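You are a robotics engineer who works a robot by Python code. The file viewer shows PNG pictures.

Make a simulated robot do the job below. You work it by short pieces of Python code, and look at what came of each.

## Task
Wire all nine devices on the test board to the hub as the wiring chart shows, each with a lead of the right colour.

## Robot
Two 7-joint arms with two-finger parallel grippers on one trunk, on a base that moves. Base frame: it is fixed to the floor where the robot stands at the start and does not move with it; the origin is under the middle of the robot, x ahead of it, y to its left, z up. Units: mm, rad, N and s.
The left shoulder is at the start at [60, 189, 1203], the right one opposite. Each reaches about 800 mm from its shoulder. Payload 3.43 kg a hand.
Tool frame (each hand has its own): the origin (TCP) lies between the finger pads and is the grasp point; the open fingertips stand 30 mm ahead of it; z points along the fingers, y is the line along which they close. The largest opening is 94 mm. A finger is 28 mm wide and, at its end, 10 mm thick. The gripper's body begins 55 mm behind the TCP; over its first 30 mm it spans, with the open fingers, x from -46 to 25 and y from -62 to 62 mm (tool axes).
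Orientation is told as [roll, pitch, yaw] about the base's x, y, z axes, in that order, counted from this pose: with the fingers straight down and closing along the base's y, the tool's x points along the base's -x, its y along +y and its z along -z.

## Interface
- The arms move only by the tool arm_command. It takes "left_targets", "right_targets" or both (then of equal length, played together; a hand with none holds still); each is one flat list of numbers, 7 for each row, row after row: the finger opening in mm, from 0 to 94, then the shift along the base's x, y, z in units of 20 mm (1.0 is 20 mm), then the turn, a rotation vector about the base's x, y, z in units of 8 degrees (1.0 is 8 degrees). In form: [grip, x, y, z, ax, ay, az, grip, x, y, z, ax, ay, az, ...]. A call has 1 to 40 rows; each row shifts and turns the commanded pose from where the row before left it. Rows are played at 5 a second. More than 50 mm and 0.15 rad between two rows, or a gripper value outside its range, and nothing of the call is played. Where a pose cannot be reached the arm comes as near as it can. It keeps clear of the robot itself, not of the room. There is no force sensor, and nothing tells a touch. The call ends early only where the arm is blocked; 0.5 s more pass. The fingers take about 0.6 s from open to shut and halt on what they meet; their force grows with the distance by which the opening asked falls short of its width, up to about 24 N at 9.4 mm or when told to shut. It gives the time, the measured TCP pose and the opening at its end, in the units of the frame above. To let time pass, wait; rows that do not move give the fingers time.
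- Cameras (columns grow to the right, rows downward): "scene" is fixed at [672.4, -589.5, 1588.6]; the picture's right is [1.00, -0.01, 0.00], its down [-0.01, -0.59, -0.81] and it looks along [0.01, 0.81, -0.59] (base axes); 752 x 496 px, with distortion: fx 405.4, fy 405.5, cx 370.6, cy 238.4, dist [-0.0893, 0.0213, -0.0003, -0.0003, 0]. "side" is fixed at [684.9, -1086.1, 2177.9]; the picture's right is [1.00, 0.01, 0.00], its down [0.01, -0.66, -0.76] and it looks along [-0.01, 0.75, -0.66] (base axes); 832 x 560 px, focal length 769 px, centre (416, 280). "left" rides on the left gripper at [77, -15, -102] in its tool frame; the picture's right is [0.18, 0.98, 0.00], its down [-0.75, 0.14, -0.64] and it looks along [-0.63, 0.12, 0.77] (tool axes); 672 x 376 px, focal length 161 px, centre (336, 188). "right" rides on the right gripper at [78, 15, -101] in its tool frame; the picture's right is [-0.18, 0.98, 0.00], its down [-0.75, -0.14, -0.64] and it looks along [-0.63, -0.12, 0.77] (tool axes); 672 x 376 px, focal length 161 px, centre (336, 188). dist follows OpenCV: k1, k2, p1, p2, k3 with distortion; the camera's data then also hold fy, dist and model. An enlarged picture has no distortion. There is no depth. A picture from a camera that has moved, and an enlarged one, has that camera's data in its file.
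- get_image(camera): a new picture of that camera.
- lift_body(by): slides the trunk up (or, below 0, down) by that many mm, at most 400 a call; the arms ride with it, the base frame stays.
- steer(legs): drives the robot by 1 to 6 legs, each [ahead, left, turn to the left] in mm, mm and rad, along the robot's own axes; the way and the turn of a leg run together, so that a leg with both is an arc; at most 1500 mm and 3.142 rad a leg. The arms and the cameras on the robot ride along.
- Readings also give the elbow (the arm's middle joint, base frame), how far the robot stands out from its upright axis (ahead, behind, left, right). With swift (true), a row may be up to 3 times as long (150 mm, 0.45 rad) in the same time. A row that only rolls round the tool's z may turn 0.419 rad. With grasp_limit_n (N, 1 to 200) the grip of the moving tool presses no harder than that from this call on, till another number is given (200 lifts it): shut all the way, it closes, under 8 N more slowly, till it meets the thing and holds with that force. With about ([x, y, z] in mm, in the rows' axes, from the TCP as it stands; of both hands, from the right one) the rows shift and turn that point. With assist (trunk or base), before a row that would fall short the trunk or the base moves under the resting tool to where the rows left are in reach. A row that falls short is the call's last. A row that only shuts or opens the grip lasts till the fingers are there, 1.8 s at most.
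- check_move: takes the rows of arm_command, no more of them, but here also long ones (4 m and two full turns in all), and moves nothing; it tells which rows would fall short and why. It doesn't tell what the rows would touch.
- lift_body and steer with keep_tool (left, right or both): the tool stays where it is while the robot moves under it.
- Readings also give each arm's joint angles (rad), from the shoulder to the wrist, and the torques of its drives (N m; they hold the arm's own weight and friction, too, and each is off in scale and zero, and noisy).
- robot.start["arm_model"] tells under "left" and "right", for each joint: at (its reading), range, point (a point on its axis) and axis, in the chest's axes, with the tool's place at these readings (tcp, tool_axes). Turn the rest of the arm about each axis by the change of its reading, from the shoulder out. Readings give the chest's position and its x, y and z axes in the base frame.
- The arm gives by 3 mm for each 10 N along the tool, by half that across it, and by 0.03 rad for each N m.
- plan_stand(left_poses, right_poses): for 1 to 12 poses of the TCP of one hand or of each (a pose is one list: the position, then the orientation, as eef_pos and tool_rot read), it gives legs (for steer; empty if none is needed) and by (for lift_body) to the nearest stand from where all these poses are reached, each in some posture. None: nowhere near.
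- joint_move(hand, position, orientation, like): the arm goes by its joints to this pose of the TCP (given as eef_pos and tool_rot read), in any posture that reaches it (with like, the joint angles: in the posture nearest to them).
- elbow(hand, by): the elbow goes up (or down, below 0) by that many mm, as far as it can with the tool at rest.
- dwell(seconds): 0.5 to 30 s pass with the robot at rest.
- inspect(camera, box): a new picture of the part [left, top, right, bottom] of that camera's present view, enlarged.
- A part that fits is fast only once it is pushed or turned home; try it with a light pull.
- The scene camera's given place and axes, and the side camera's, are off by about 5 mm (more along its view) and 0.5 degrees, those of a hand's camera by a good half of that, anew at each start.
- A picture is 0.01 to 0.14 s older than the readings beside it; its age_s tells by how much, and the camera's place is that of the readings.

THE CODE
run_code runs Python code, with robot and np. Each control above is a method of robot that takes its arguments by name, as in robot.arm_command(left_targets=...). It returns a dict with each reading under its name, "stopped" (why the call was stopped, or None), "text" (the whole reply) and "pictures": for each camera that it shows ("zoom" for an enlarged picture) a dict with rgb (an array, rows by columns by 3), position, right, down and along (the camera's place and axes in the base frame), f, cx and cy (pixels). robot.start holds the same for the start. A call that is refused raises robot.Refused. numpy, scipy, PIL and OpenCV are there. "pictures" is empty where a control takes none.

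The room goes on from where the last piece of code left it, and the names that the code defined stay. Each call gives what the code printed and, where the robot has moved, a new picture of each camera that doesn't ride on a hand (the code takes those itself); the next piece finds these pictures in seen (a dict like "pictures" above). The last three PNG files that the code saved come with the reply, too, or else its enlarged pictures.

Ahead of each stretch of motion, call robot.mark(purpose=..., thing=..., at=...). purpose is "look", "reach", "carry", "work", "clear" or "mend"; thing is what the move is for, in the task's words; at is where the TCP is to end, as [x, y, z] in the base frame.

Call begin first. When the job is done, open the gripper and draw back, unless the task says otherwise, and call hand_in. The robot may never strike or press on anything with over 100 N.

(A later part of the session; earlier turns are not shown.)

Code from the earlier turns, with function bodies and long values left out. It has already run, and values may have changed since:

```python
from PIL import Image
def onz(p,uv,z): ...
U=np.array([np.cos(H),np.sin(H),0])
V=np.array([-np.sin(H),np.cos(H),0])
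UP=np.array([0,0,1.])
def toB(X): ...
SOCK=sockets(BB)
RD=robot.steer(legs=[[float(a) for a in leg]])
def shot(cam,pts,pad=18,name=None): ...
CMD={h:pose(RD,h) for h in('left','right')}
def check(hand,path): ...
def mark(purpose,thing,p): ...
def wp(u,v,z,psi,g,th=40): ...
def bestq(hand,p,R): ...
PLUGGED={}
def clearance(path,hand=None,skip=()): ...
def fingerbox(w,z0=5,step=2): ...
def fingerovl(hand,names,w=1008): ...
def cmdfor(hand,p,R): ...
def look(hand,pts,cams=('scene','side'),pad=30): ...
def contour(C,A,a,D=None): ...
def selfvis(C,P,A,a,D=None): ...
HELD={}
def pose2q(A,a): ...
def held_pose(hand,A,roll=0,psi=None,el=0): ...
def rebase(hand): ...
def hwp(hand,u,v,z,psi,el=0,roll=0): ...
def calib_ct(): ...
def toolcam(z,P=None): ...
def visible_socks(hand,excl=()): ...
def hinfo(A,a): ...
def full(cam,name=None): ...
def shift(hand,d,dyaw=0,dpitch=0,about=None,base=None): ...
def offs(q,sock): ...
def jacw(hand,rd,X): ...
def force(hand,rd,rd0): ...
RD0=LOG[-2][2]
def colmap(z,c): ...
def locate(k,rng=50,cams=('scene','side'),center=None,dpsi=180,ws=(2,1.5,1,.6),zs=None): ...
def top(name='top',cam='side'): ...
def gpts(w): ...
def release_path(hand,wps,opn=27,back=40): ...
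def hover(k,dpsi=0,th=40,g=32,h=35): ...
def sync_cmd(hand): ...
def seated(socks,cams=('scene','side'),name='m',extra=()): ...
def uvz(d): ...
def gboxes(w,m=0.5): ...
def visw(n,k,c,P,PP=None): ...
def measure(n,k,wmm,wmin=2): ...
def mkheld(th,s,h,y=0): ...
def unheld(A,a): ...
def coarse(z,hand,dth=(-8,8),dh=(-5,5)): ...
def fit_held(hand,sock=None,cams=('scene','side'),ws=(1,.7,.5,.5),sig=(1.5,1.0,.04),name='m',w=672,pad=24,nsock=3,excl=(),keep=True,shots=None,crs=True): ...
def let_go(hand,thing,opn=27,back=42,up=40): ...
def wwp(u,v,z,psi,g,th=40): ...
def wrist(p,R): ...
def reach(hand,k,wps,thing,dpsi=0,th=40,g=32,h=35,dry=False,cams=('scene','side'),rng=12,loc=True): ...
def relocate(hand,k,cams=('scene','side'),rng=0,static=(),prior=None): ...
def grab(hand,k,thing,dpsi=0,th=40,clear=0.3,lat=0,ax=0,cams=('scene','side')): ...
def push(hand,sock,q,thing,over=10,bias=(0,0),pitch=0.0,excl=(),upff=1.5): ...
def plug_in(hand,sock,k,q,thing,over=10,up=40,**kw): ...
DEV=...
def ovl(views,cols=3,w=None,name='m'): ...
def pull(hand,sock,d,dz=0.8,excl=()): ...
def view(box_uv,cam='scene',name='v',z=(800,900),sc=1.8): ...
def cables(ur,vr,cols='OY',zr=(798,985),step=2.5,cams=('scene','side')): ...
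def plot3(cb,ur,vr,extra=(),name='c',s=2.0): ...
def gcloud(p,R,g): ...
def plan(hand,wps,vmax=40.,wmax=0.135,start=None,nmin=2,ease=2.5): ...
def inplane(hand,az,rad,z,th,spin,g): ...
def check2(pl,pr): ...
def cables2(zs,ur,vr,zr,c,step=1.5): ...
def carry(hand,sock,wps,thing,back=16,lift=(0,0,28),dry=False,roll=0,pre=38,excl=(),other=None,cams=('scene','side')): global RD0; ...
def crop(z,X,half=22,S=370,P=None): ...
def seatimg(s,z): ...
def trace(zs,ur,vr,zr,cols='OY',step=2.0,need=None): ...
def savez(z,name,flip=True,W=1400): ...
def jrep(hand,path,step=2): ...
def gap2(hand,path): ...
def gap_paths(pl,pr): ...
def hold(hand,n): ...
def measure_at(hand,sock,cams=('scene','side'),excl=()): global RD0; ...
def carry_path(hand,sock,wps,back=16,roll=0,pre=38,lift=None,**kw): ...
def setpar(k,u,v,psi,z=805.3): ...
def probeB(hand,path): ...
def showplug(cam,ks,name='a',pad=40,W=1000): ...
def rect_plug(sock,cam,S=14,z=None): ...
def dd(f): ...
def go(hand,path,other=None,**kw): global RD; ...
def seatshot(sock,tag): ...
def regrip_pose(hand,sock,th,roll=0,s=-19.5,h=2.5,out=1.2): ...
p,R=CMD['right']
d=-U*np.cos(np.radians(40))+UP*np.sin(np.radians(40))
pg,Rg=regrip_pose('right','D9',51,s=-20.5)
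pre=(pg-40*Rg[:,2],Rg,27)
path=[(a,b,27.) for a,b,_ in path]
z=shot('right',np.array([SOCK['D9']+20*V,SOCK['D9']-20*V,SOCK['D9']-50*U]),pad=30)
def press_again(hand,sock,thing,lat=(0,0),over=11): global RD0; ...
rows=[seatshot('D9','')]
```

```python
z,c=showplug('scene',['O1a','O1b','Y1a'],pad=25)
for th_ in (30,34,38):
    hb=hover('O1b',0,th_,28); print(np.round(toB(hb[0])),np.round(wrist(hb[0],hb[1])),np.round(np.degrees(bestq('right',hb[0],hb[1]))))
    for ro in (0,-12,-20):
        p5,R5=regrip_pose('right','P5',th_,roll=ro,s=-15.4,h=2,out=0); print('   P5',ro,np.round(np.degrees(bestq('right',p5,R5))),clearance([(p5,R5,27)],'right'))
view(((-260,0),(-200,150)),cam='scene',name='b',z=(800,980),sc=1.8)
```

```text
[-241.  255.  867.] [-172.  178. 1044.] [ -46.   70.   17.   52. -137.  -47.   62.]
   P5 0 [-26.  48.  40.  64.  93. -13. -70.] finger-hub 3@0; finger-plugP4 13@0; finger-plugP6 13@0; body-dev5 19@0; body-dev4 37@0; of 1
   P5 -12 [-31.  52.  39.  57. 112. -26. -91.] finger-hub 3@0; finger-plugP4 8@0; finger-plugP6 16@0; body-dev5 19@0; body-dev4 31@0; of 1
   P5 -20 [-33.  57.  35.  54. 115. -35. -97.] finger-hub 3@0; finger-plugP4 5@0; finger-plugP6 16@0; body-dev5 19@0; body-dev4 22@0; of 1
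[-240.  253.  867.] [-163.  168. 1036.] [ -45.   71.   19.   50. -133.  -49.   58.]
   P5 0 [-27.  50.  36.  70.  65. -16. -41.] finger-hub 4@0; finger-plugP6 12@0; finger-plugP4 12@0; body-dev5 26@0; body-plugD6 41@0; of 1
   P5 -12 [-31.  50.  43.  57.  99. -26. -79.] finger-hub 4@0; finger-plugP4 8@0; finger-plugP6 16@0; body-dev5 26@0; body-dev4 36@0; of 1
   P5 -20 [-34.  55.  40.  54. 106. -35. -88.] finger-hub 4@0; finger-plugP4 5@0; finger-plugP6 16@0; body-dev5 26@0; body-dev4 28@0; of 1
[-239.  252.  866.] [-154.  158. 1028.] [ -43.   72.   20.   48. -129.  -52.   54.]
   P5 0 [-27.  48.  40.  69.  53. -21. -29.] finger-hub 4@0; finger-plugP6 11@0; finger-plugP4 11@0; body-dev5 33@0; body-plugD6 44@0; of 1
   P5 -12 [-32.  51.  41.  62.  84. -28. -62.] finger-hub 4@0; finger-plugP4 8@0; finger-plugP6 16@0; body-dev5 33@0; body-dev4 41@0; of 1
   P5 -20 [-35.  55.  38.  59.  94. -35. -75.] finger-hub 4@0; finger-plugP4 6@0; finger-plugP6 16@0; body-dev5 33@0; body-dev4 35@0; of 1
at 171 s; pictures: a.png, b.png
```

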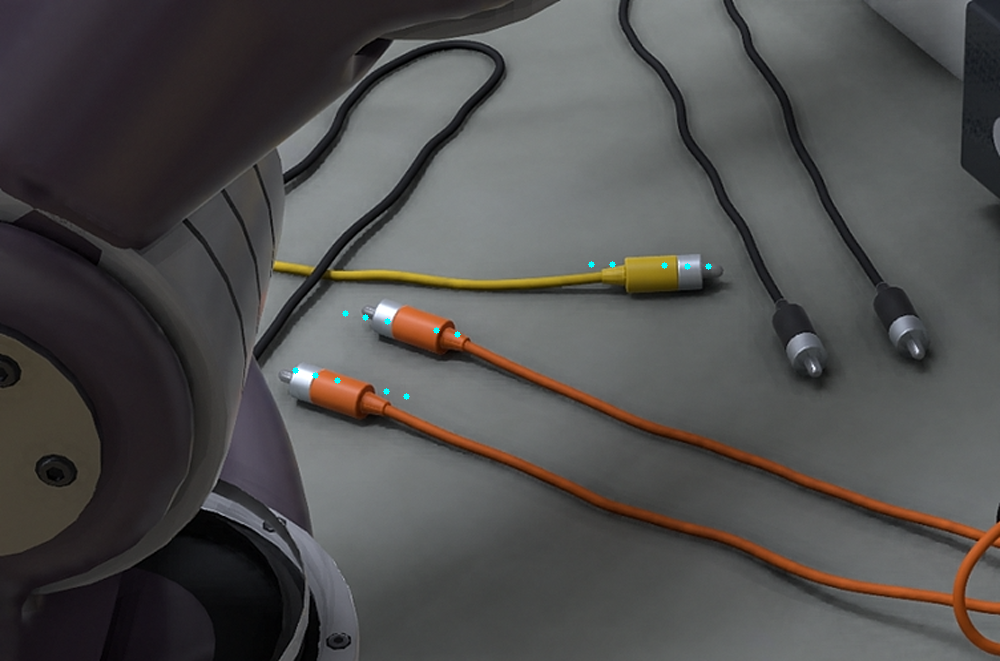

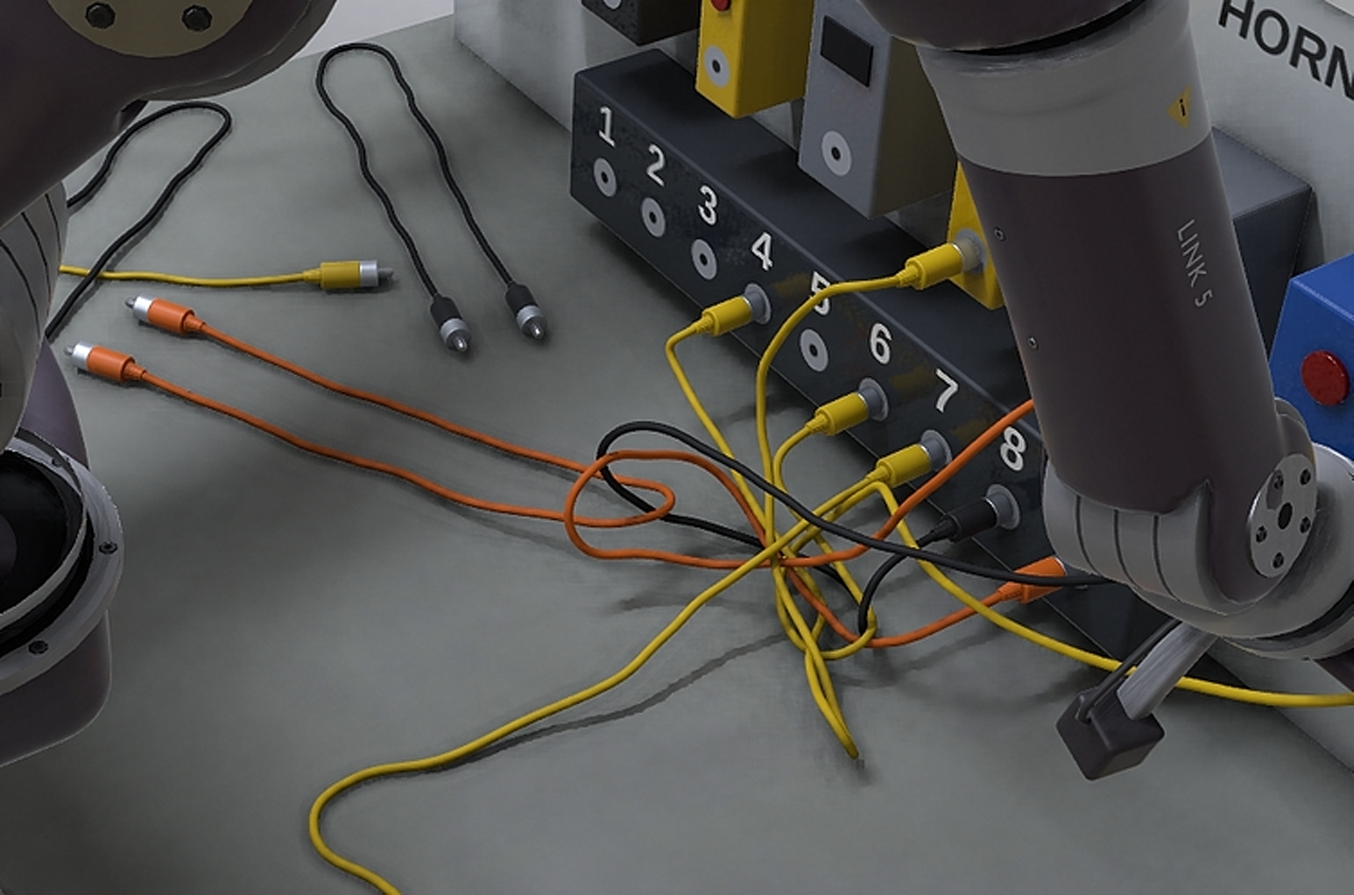

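```python
def pick(c,px,s=1.0):
    return toB(onz(c,np.array(px)/s,805.3))
s=1000/z['rgb'].shape[1]
def setfrom(k,c,tip,tail,s):
    a=pick(c,tip,s); b=pick(c,tail,s); d=(a-b)[:2]; L=np.linalg.norm(d); d/=L
    m=(a+b)[:2]/2+16*d
    setpar(k,m[0],m[1],np.degrees(np.arctan2(d[1],d[0]))); print(k,m.round(1),np.degrees(np.arctan2(d[1],d[0])).round(1),'len',L.round(1))
setfrom('O1b',c,(362,311),(464,345),s); setfrom('O1a',c,(280,375),(387,408),s); setfrom('Y1a',c,(722,272),(603,276),s)
z,c=showplug('scene',['O1a','O1b','Y1a'],pad=25); showplug('side',['O1a','O1b','Y1a'],pad=25,name='b');
```

```text
O1b [-255.8  274.2] 120.7 len 50.5
O1a [-302.7  250.6] 123.3 len 50.7
Y1a [-125.8  234.1] -27.5 len 50.4
at 171 s; pictures: a.png, b.png
```

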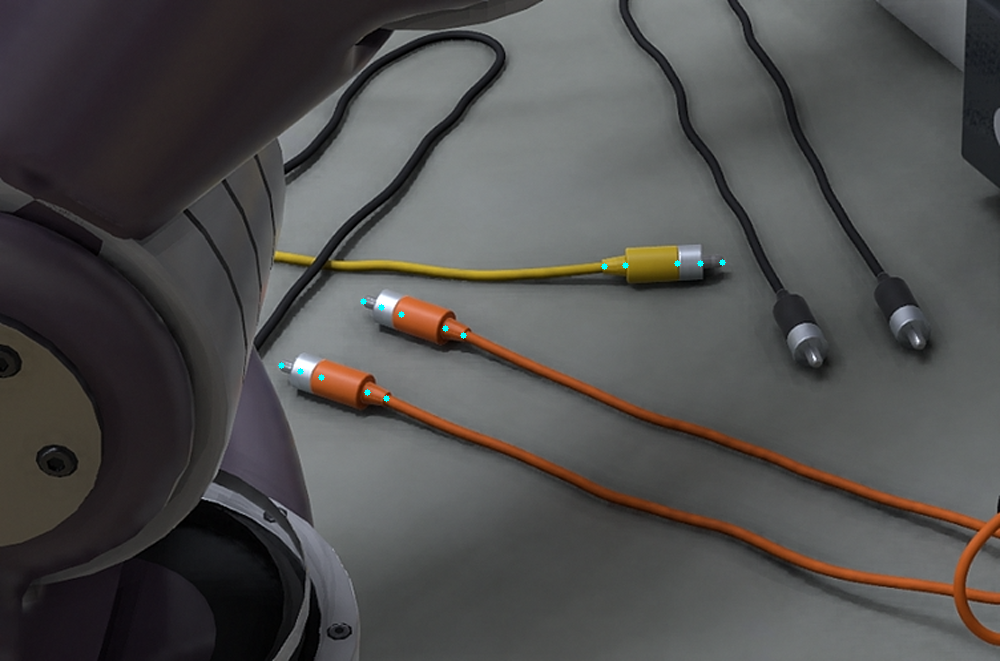

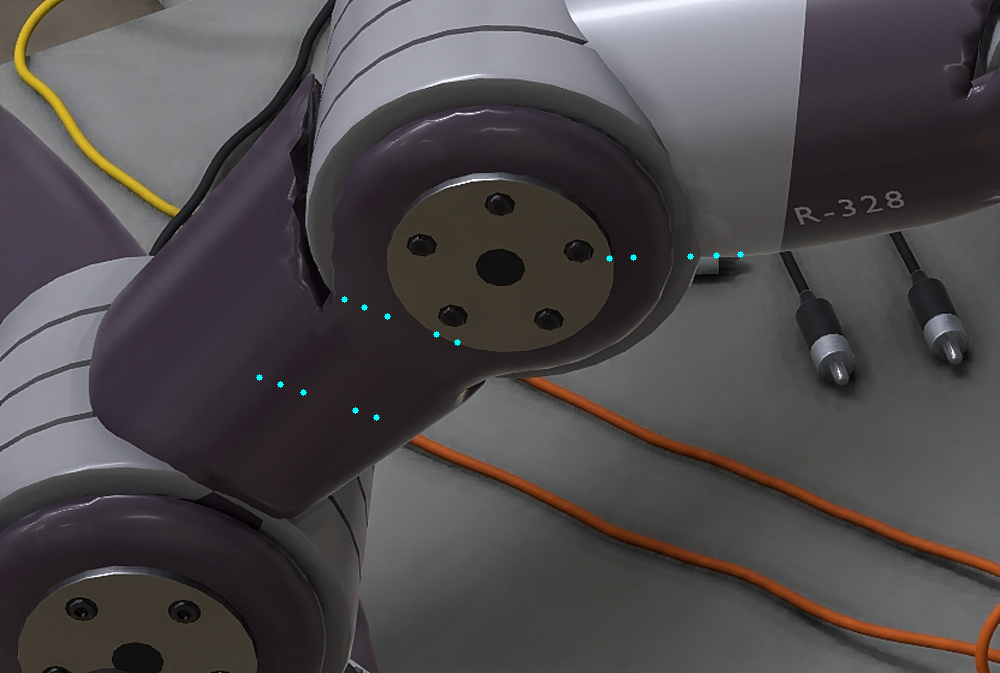

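```python
rel=[(*shift('right',-U*d-UP*0.07*d),0) for d in (7,13.5)]
p,R=rel[-1][:2]
hb=hover('O1b',0,36,28)
sweep=plan('right',[(p-42*R[:,2],R,28),wwp(-262,-345,1180,30,28,44),wwp(-255,-140,1160,80,28,39),wwp(-210,70,1110,112,28,36),hb],start=(p,R,28))
path=rel+[(p,R,28.)]+sweep
print(len(path)); jrep('right',path); print(clearance(path[5:],'right')); print(gap2('right',path)); print(check('right',path))
```

```text
26
0 tcp [ -35. -391.  994.] wr [-194. -391. 1123.] cam [-163. -376.  998.] [ 31.  32.  39.  85. -49. -32.  23.]
2 tcp [ -41. -391.  994.] wr [-201. -391. 1123.] cam [-169. -376.  998.] [ 32.  34.  35.  89. -47. -34.  21.]
4 tcp [ -64. -391. 1014.] wr [-224. -391. 1143.] cam [-192. -376. 1019.] [ 34.  31.  30.  99. -48. -36.  19.]
6 tcp [-109. -349. 1029.] wr [-258. -379. 1166.] cam [-237. -359. 1040.] [ 35.  23.  32. 107. -62. -37.  22.]
8 tcp [-131. -292. 1032.] wr [-261. -355. 1178.] cam [-251. -333. 1051.] [ 32.  18.  34. 110. -77. -38.  25.]
10 tcp [-161. -225. 1030.] wr [-266. -315. 1181.] cam [-266. -295. 1053.] [ 26.  13.  38. 113. -85. -38.  24.]
12 tcp [-191. -154. 1023.] wr [-269. -264. 1177.] cam [-275. -247. 1049.] [ 16.  12.  38. 118. -85. -39.  18.]
14 tcp [-216.  -81. 1012.] wr [-266. -203. 1169.] cam [-277. -191. 1041.] [  3.  12.  40. 118. -83. -38.  16.]
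16 tcp [-234.   -7. 1000.] wr [-254. -134. 1159.] cam [-268. -127. 1031.] [-11.  17.  37. 116. -82. -36.  16.]
18 tcp [-245.   68.  984.] wr [-236.  -56. 1147.] cam [-252.  -56. 1018.] [-25.  25.  34. 107. -88. -35.  24.]
20 tcp [-253.  142.  963.] wr [-220.   26. 1128.] cam [-234.   20.  999.] [ -35.   30.   39.   89. -102.  -35.   38.]
22 tcp [-253.  208.  923.] wr [-200.   99. 1089.] cam [-213.   91.  960.] [ -42.   43.   40.   67. -115.  -39.   50.]
24 tcp [-241.  242.  873.] wr [-180.  138. 1039.] cam [-192.  129.  910.] [ -43.   61.   31.   55. -121.  -42.   55.]
25 tcp [-239.  246.  866.] wr [-177.  142. 1032.] cam [-189.  133.  904.] [ -44.   64.   27.   55. -121.  -42.   55.]
finger-table 36@20; finger-plugD9 37@0; finger-estop 40@0; finger-dev9 58@0; finger-plugD8 58@1; of 21
(129, 25)
every row is in reach
at 171 s; pictures: scene, side
```

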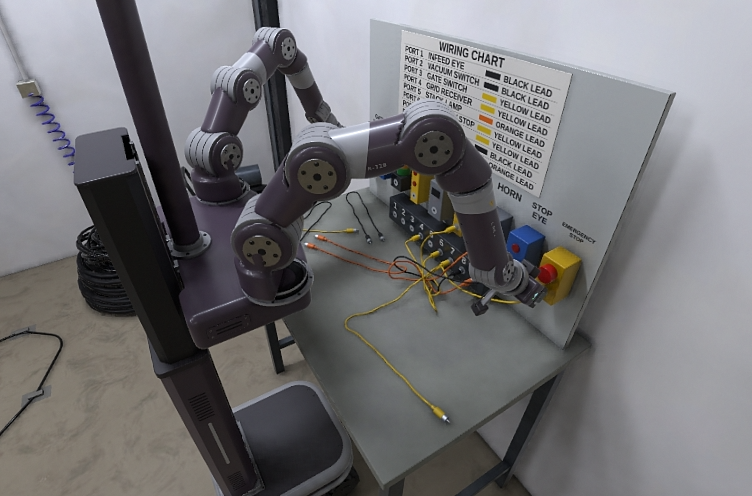

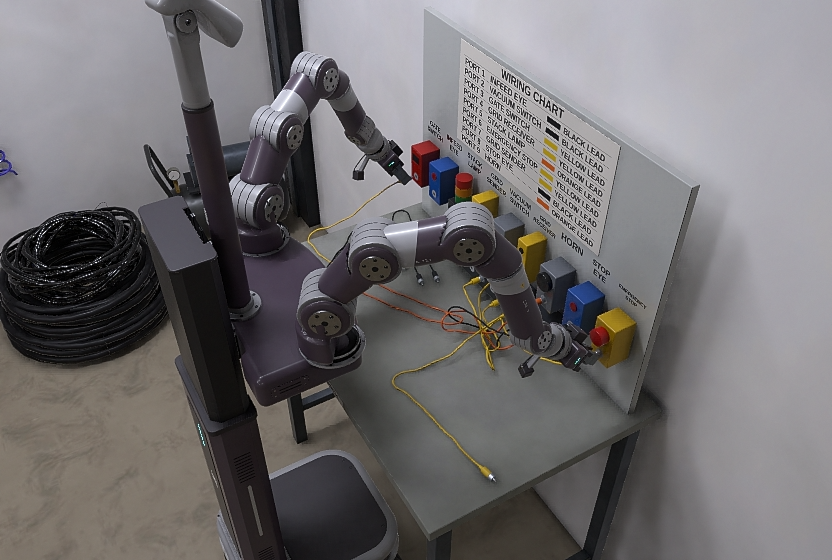

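```python
mark('clear','yellow lead plug in the emergency stop',p)
go('right',rel+[(p,R,28.)])
mark('reach','orange lead plug for port 5',hb[0])
go('right',sweep)
q=measure_at('left','D1'); full('left','a')
```

```text
right 3 rows t=172.0 at [ -41.9 -388.8  993.3] err [-0.5  2.2 -0.2] rot [-0.1  0.1  0.1] grip 27.6 q [ 32.  36.  28.  96. -45. -35.  18.] chest 1201
right 23 rows t=177.6 at [-239.3  246.5  865.3] err [-0.5  0.8 -1. ] rot [-0.3  0.2 -0.3] grip 27.6 q [ -44.   71.    7.   72. -116.  -40.   49.] chest 1201
coarse 5.73 theta 33.6 h 2.53
fit: l525/H52:34,0.9 s526/H52:9,0.4 d527/H52:10,1.0 l528/D2:60,0.5 l529/D3:60,0.4 l530/P1:60,0.5 l525/D1:7,0.4
held: theta 33.5 s_tip -16.4 h_tip 2.5 y 0.0 yaw 0.1 | was theta 33.6 s_tip -16.3 h_tip 2.5 y 0.2 yaw 0.5 | sd [0.35 0.3  0.34] [0.4 0.7] cam [ 0.8 -0.  -0. ] [ 0.7 -0.4 -0.8] tool-read [-0.9  0.6  0.7]
collar from D1: u -16.8 v -0.53 z 0.91; yaw -0.7 pitch -0.0
track [-0.8 -0.1  1. ]
at 178 s; pictures: scene, side, m.png, a.png
```

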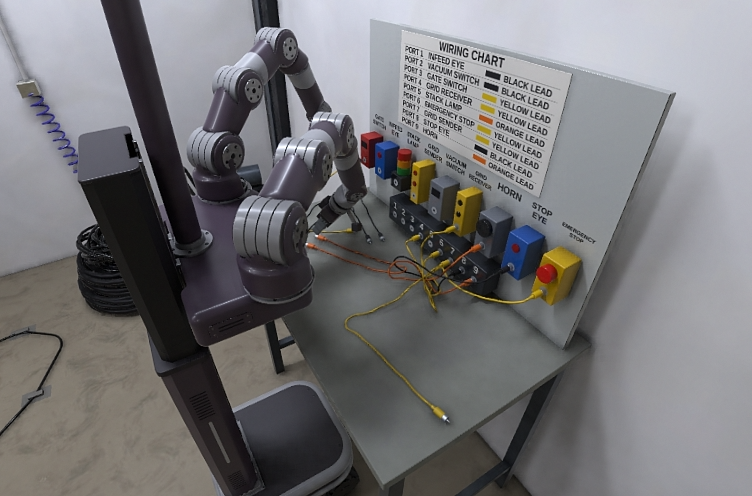

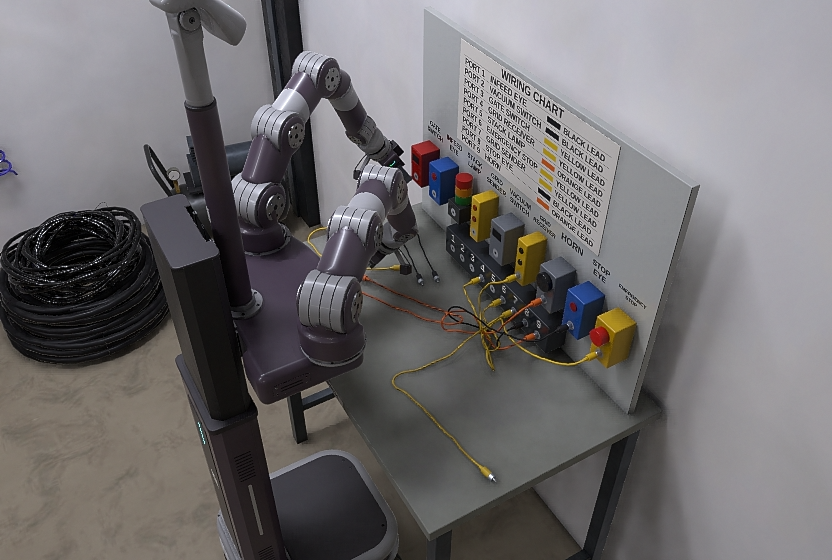

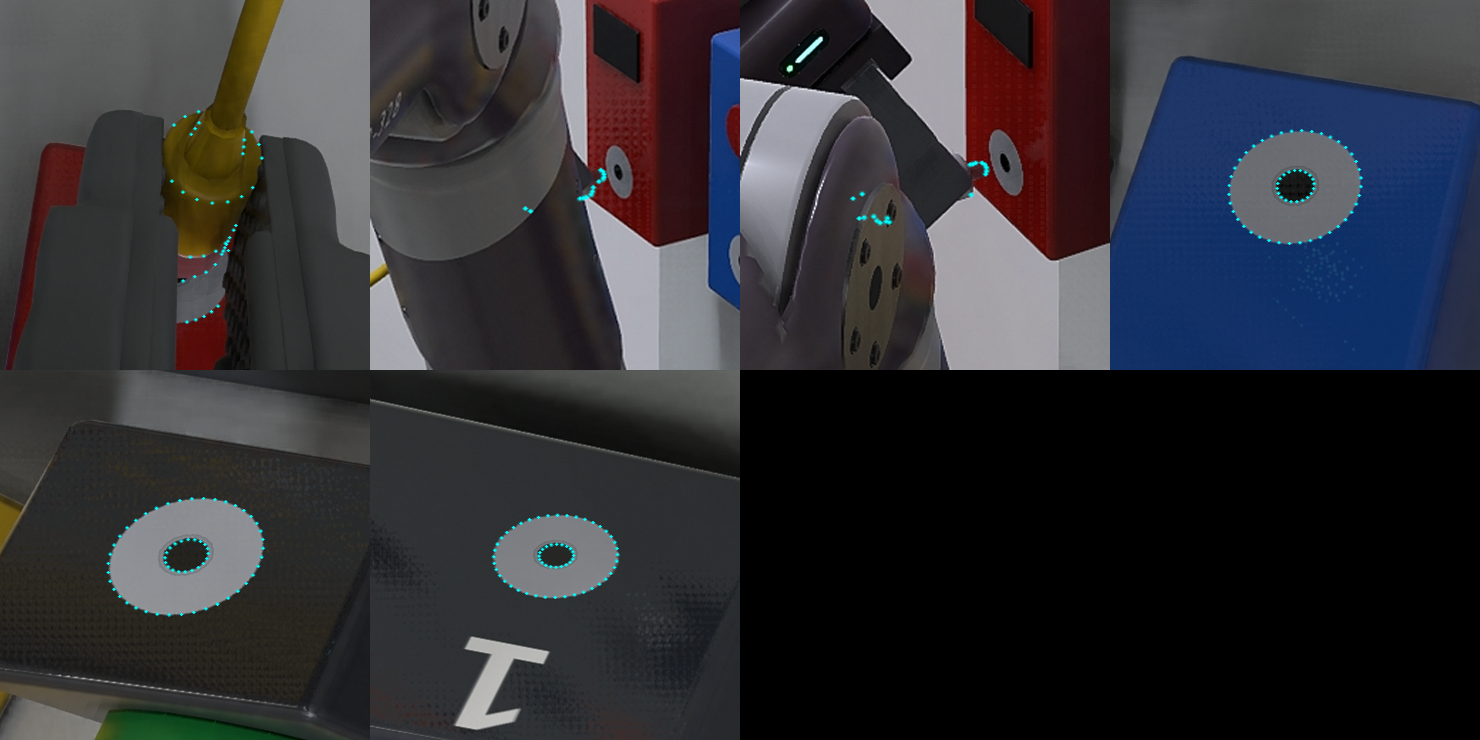

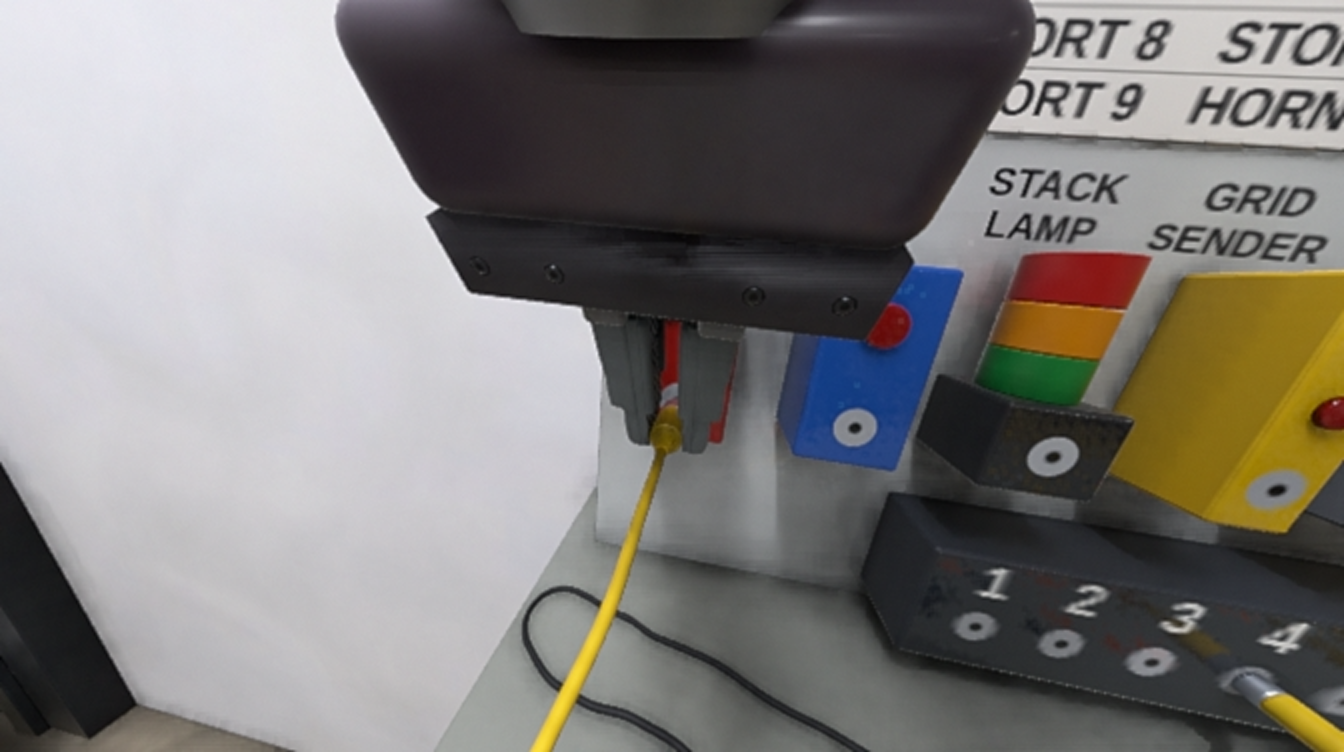

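```python
def plug_in(hand,sock,k,q,thing,over=10,up=40,net=2.0,release=True,**kw):
    q,F=push(hand,sock,q,thing+' into '+(sock.replace('P','hub port ') if sock[0]=='P' else 'the '+DEV[sock]),over,**kw)
    u0=offs(q,sock)[0]
    if u0<-1.9 or F[0]<11:
        print('NOT HOME?'); return False
    r0=RD; d=over+net-0.7*min(0,u0)
    go(hand,[(*shift(hand,(-U*d-UP*0.8)*f),0) for f in (0.4,0.8,1)])
    F=force(hand,RD,RD0); mv=uvz(np.array(RD[hand+'_eef_pos'])-r0[hand+'_eef_pos'])
    print('pull force',F,'hand moved',mv.round(1))
    q=fit_held(hand,sock,sig=(1.0,0.8,0.03),excl=(sock,)+tuple(kw.get('excl',())),cams=(),name=None)
    u1=offs(q,sock)[0]
    if u1<-1.9 or (u1-u0<-1.2 and mv[0]<-1.2):
        print('CAME OUT?'); return False
    PLUGGED[sock]=k
    if release: let_go(hand,thing,up=up)
    return True
ok=plug_in('left','D1','Y1b',q,'yellow lead plug',over=10.5,up=40)
print(ok)
Image.fromarray(np.vstack([seatshot(s,'') for s in ('D1','D9','D8')])).save('a.png')
relocate('right','O1b',cams=())
```

```text
left 8 rows t=179.5 at [-30.2 390.4 999.4] err [-8.7 -1.6  0.1] rot [-0.5  0.5 -0. ] grip 13.6 q [ 28.  46.   6.  96. -98. -15.  74.] chest 1202
force [19.4  2.7 -0.7]
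coarse 5.91 theta 33.5 h 2.79
fit: l531/H53:34,0.7 s532/H53:3,0.7 d533/H53:13,0.3 l534/D2:60,0.7 l535/D3:60,0.5 l536/P1:60,0.5 l531/D1:4,0.4
held: theta 33.0 s_tip -16.5 h_tip 2.7 y 0.0 yaw 0.1 | was theta 33.5 s_tip -16.4 h_tip 2.5 y 0.0 yaw 0.1 | sd [0.4  0.36 0.4 ] [0.4 0.7] cam [ 0.6 -0.  -0.6] [ 1.6 -1.6 -0.1] tool-read [-2.1  1.3  0.5]
collar from D1: u 0.3 v -0.20 z -0.01; yaw 0.1 pitch -0.3
left 3 rows t=180.5 at [-30.6 390.4 998.9] err [ 3.5 -1.6  0.4] rot [-0.  -0.1 -0.1] grip 13.6 q [ 28.  43.  10.  96. -91. -15.  67.] chest 1202
pull force [-3.8  1.7  3.2] hand moved [-0.4 -0.  -0.5]
coarse 5.89 theta 34.0 h 2.74
fit: l537/H54:34,0.8 l538/D2:60,0.6 l539/D3:60,0.4 l540/P1:60,0.5 l537/D1:4,0.3
held: theta 33.6 s_tip -16.5 h_tip 2.7 y 0.1 yaw 0.1 | was theta 33.0 s_tip -16.5 h_tip 2.7 y 0.0 yaw 0.1 | sd [0.64 0.47 0.45] [0.4 0.8] cam [0.4 0.6 0. ] [ 1.2 -1.3  1.3] tool-read [-2.4  1.4  0.5]
collar from D1: u 0.1 v -0.02 z -0.13; yaw 0.1 pitch 0.0
left 4 rows t=182.0 at [ -65.1  392.5 1027.5] err [1.2 0.5 2. ] rot [-0.  -0.2 -0.1] grip 27.2 q [ 30.  35.  11. 103. -90. -16.  64.] chest 1201
True
fit: r547/O1b_447:69,0.5
 -> O1b [-254.8  274.1  805.5] [120.5   0.5] vs before [ 1.  -0.1  0.2] cam [-0.4 -0.  -0.8] track [-1.1  2.2  0.4]
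at 182 s; pictures: scene, side, p.png, a.png, m.png
```

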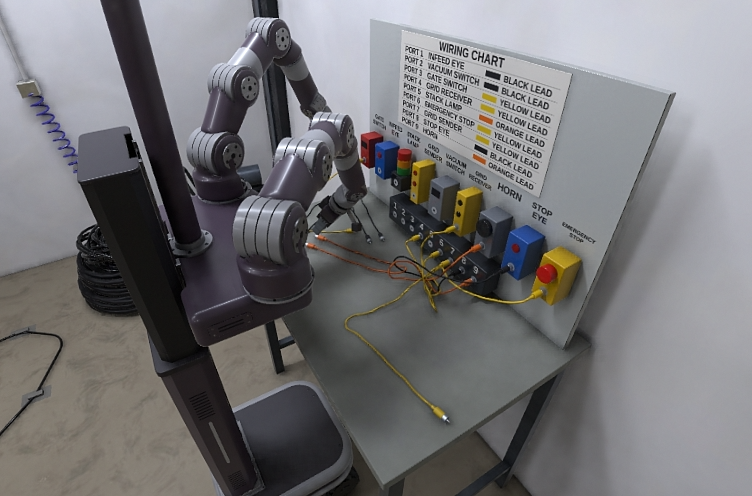

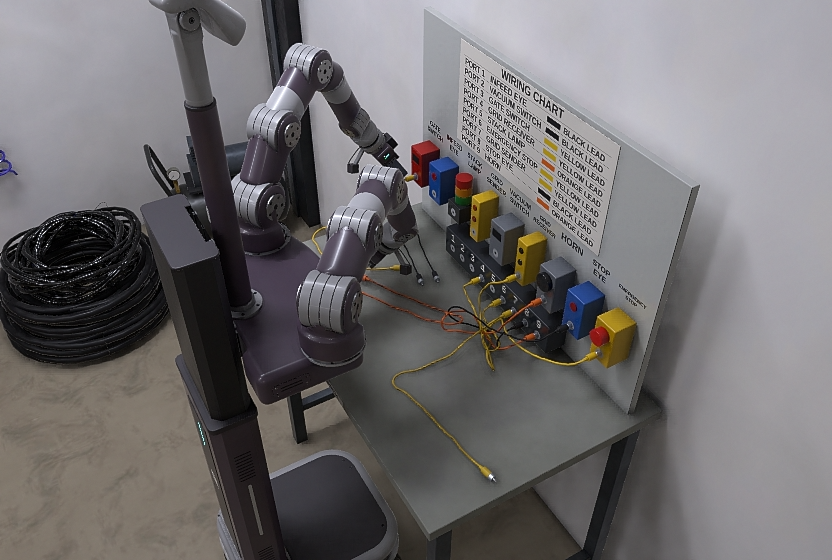

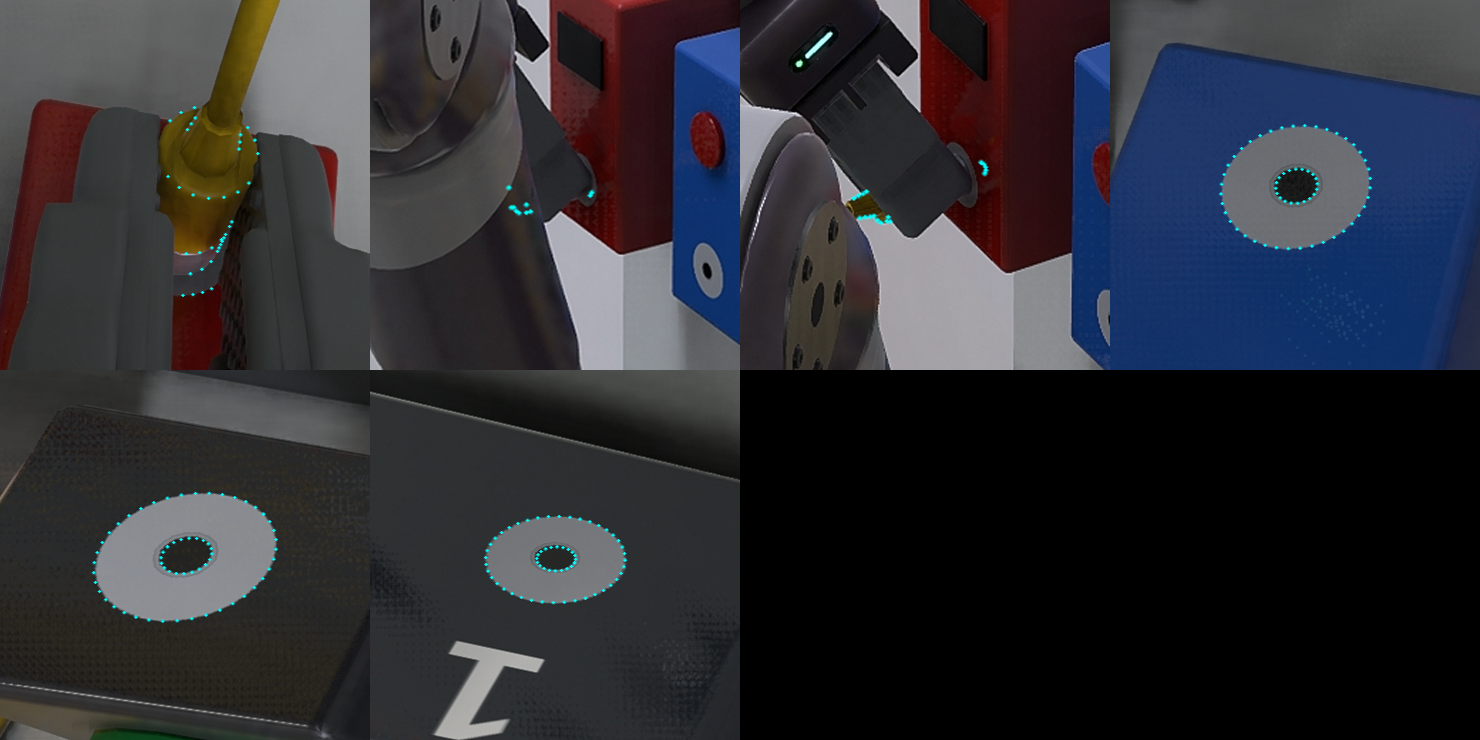

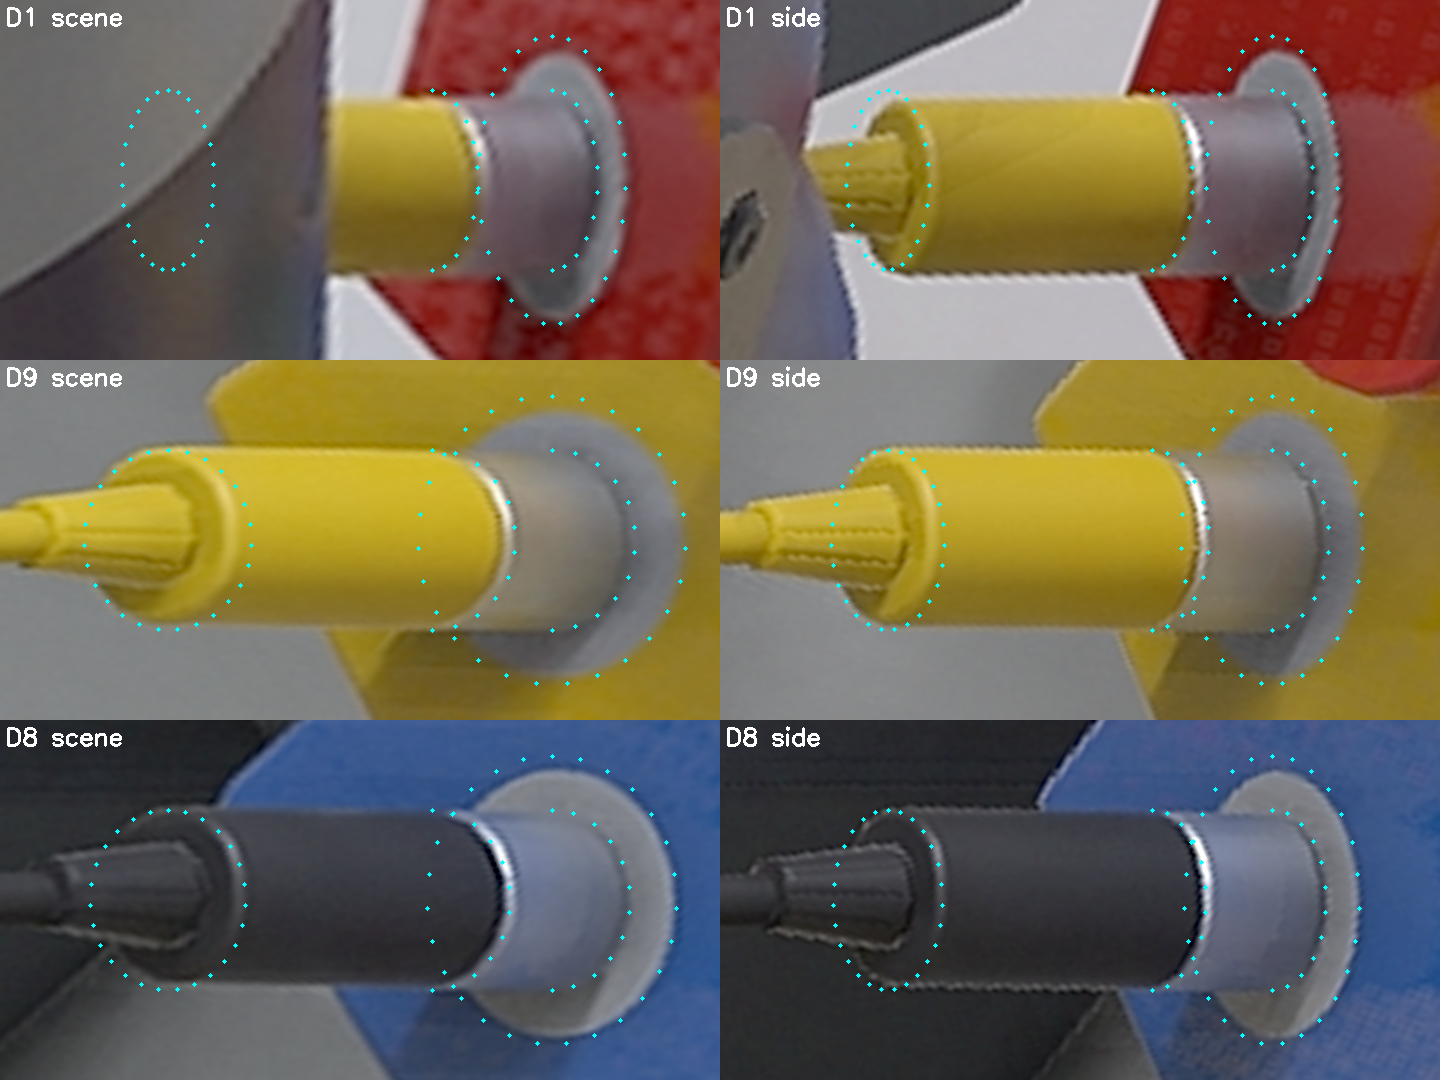

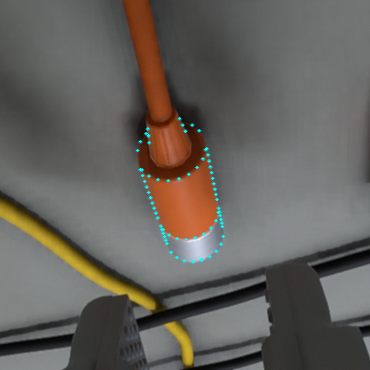

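```python
ok=grab('right','O1b','orange lead plug for port 5',th=36,clear=2.0,cams=())
print(ok)
wps=[hwp('right',-232,232,880,103),hwp('right',-180,140,925,62),hwp('right',-115,50,925,22,0,-4),hwp('right',-58,6,885,2,0,-8)]
path=carry('right','P5',wps,'orange lead plug into hub port 5',dry=True,roll=-8,pre=16)
jrep('right',path); print(gap2('right',path))
```

```text
right 5 rows t=183.8 at [-237.9  244.8  831.9] err [-1.1  1.5 -0.1] rot [-0.4 -0.2 -0. ] grip 13.8 q [ -44.   77.    7.   68. -115.  -39.   47.] chest 1201
coarse 5.20 theta 35.2 h 2.96
fit: r549/H55:43,0.4
held: theta 34.8 s_tip -15.3 h_tip 2.9 y 0.4 yaw 0.0 | was theta 35.2 s_tip -15.2 h_tip 2.5 y -0.0 yaw 0.0 | sd [0.85 0.81 0.8 ] [0.4 0.6] cam [-0.2 -0.4 -1.2] [ 0.3 -0.1 -0. ] tool-read [-0.6  1.1  0.1]
True
finger-plugP4 18@19; finger-hub 20@19; finger-plugP6 22@19; finger-table 32@0; body-dev5 43@19; of 20
every row is in reach
0 tcp [-237.  243.  840.] wr [-176.  139. 1005.] cam [-188.  130.  877.] [ -43.   65.   34.   47. -121.  -42.   54.]
2 tcp [-232.  227.  888.] wr [-184.  118. 1055.] cam [-197.  109.  926.] [ -42.   51.   39.   58. -116.  -38.   54.]
4 tcp [-222.  192.  914.] wr [-203.   76. 1082.] cam [-217.   69.  954.] [ -40.   40.   43.   72. -101.  -30.   48.]
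6 tcp [-212.  159.  936.] wr [-224.   42. 1104.] cam [-239.   39.  976.] [-38.  34.  39.  87. -78. -25.  36.]
8 tcp [-201.  127.  950.] wr [-242.   17. 1119.] cam [-258.   18.  990.] [-36.  29.  38.  97. -53. -23.  22.]
10 tcp [-188.   97.  952.] wr [-256.    2. 1121.] cam [-271.    6.  992.] [-35.  29.  35. 104. -27. -24.   9.]
12 tcp [-172.   70.  952.] wr [-265.   -2. 1121.] cam [-275.    4.  992.] [-36.  25.  41. 102.  -3. -23.  -2.]
14 tcp [-151.   45.  952.] wr [-262.    4. 1120.] cam [-269.    9.  991.] [-36.  28.  37. 103.  23. -24. -14.]
16 tcp [-122.   22.  940.] wr [-241.   18. 1107.] cam [-245.   18.  977.] [-36.  34.  34.  98.  51. -25. -29.]
18 tcp [-74.   5. 893.] wr [-192.   27. 1060.] cam [-196.   24.  930.] [-33.  42.  41.  76.  74. -25. -48.]
20 tcp [-48.   3. 880.] wr [-166.   27. 1047.] cam [-170.   24.  917.] [-31.  46.  43.  67.  81. -23. -57.]
20 tcp [-48.   3. 880.] wr [-166.   27. 1047.] cam [-170.   24.  917.] [-31.  46.  43.  67.  81. -23. -57.]
(143, 1)
at 184 s; pictures: scene, side, g.png
```

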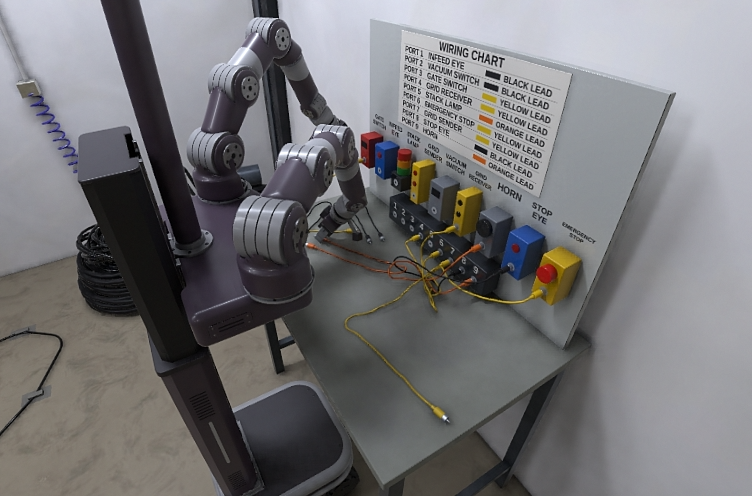

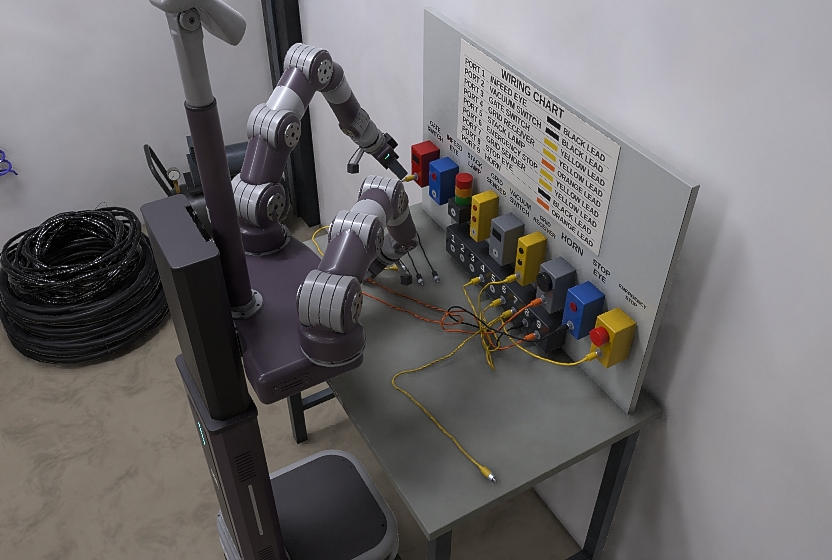

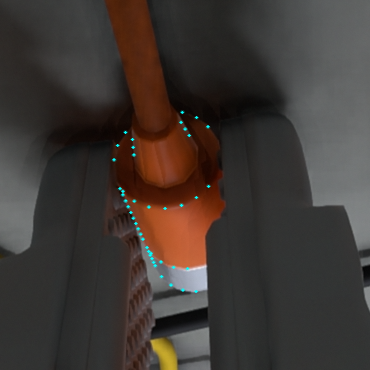

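```python
pr_=carry_path('right','P5',wps,roll=-8,pre=16,lift=(0,0,28))
hv=hover('Y1a',0,34,28)
pl_=hold('left',7)+plan('left',[wp(-115,345,1015,-8,28,34),wp(-148,272,935,-22,28,34),hv],vmax=26)
print(len(pl_),len(pr_),min(gap_paths(pl_,pr_))); jrep('left',pl_[6:]); print(clearance(pl_,'left')); print(check2(pl_,pr_+[(*held_pose('right',SOCK['P5']+10*U,np.radians(-8)),0)]))
```

```text
20 21 143
0 tcp [ -66.  392. 1025.] wr [-180.  392. 1196.] cam [-187.  377. 1068.] [  30.   24.   34.   88. -103.  -17.   78.]
2 tcp [ -81.  380. 1025.] wr [-195.  383. 1195.] cam [-202.  369. 1067.] [ 31.  24.  29.  96. -91. -17.  64.]
4 tcp [-114.  346. 1015.] wr [-228.  361. 1185.] cam [-236.  347. 1057.] [ 30.  23.  26. 108. -74. -21.  40.]
6 tcp [-133.  310.  989.] wr [-244.  339. 1159.] cam [-254.  326. 1030.] [ 28.  20.  36. 108. -66. -24.  26.]
8 tcp [-145.  282.  952.] wr [-253.  321. 1122.] cam [-264.  309.  993.] [ 26.  22.  44. 104. -59. -28.  15.]
10 tcp [-152.  260.  909.] wr [-256.  308. 1079.] cam [-268.  297.  950.] [ 24.  28.  48. 100. -53. -32.   5.]
12 tcp [-154.  250.  871.] wr [-256.  302. 1041.] cam [-269.  292.  913.] [ 23.  39.  42. 100. -48. -35.  -3.]
13 tcp [-154.  249.  867.] wr [-256.  302. 1036.] cam [-269.  292.  908.] [ 23.  40.  44.  99. -48. -35.  -3.]
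finger-plugD1 21@0; finger-dev1 35@0; finger-table 36@19; finger-dev2 55@0; body-dev1 70@0; of 20
every row is in reach
at 184 s; pictures: scene, side
```

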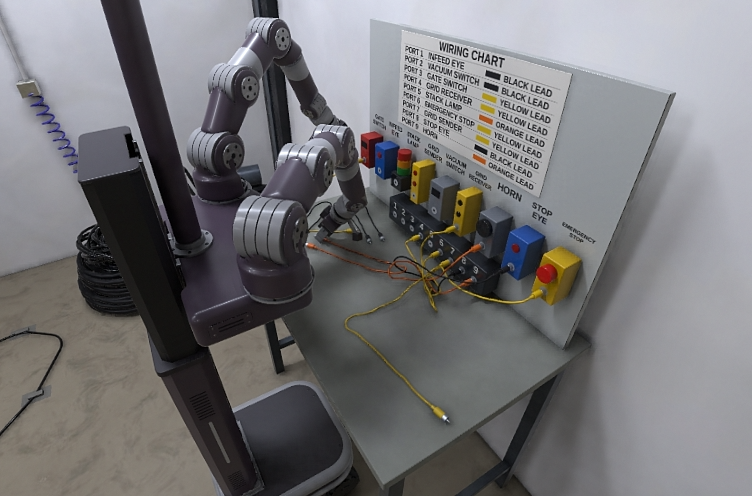

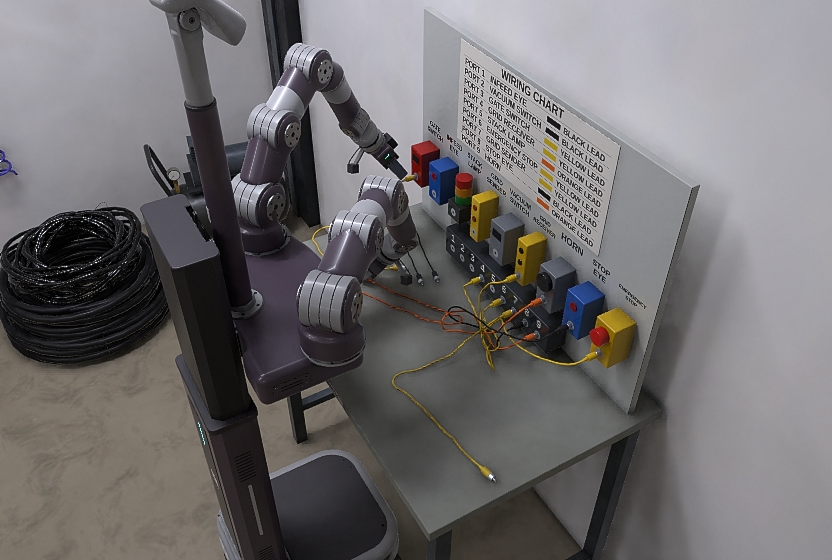

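```python
mark('carry','orange lead plug into hub port 5',held_pose('right',SOCK['P5'],np.radians(-8))[0])
go('right',pr_,other=pl_)
q=measure_at('right','P5'); full('right','a')
```

```text
right 21 rows t=188.5 at [-48.8   3.7 879.3] err [-0.4  0.3 -0.9] rot [-0.1  0.2 -0.1] grip 13.8 q [-31.  55.  22.  83.  71. -25. -46.] chest 1202
left 21 rows t=188.5 at [-154.8  249.8  866.6] err [-0.4  0.9  0.1] rot [-0.1  0.1  0.2] grip 27.2 q [ 23.  33.  54.  91. -52. -33.   2.] chest 1202
coarse 5.38 theta 34.8 h 3.11
fit: r550/H56:43,0.5 s551/H56:14,0.6 d552/H56:13,0.5 r553/P3:60,0.4 r554/P2:60,0.4 r555/P1:60,0.5 r550/P5:9,0.2
held: theta 35.2 s_tip -15.5 h_tip 2.9 y 0.3 yaw -0.0 | was theta 34.8 s_tip -15.3 h_tip 2.9 y 0.4 yaw 0.0 | sd [0.33 0.26 0.32] [0.4 0.5] cam [0.  1.2 0.8] [-1.2  1.7 -1.4] tool-read [-1.1  0.6  0.5]
collar from P5: u -17.5 v 0.75 z -0.72; yaw -0.2 pitch -0.6
track [-1.5  0.9 -0.5]
at 188 s; pictures: scene, side, m.png, a.png
```

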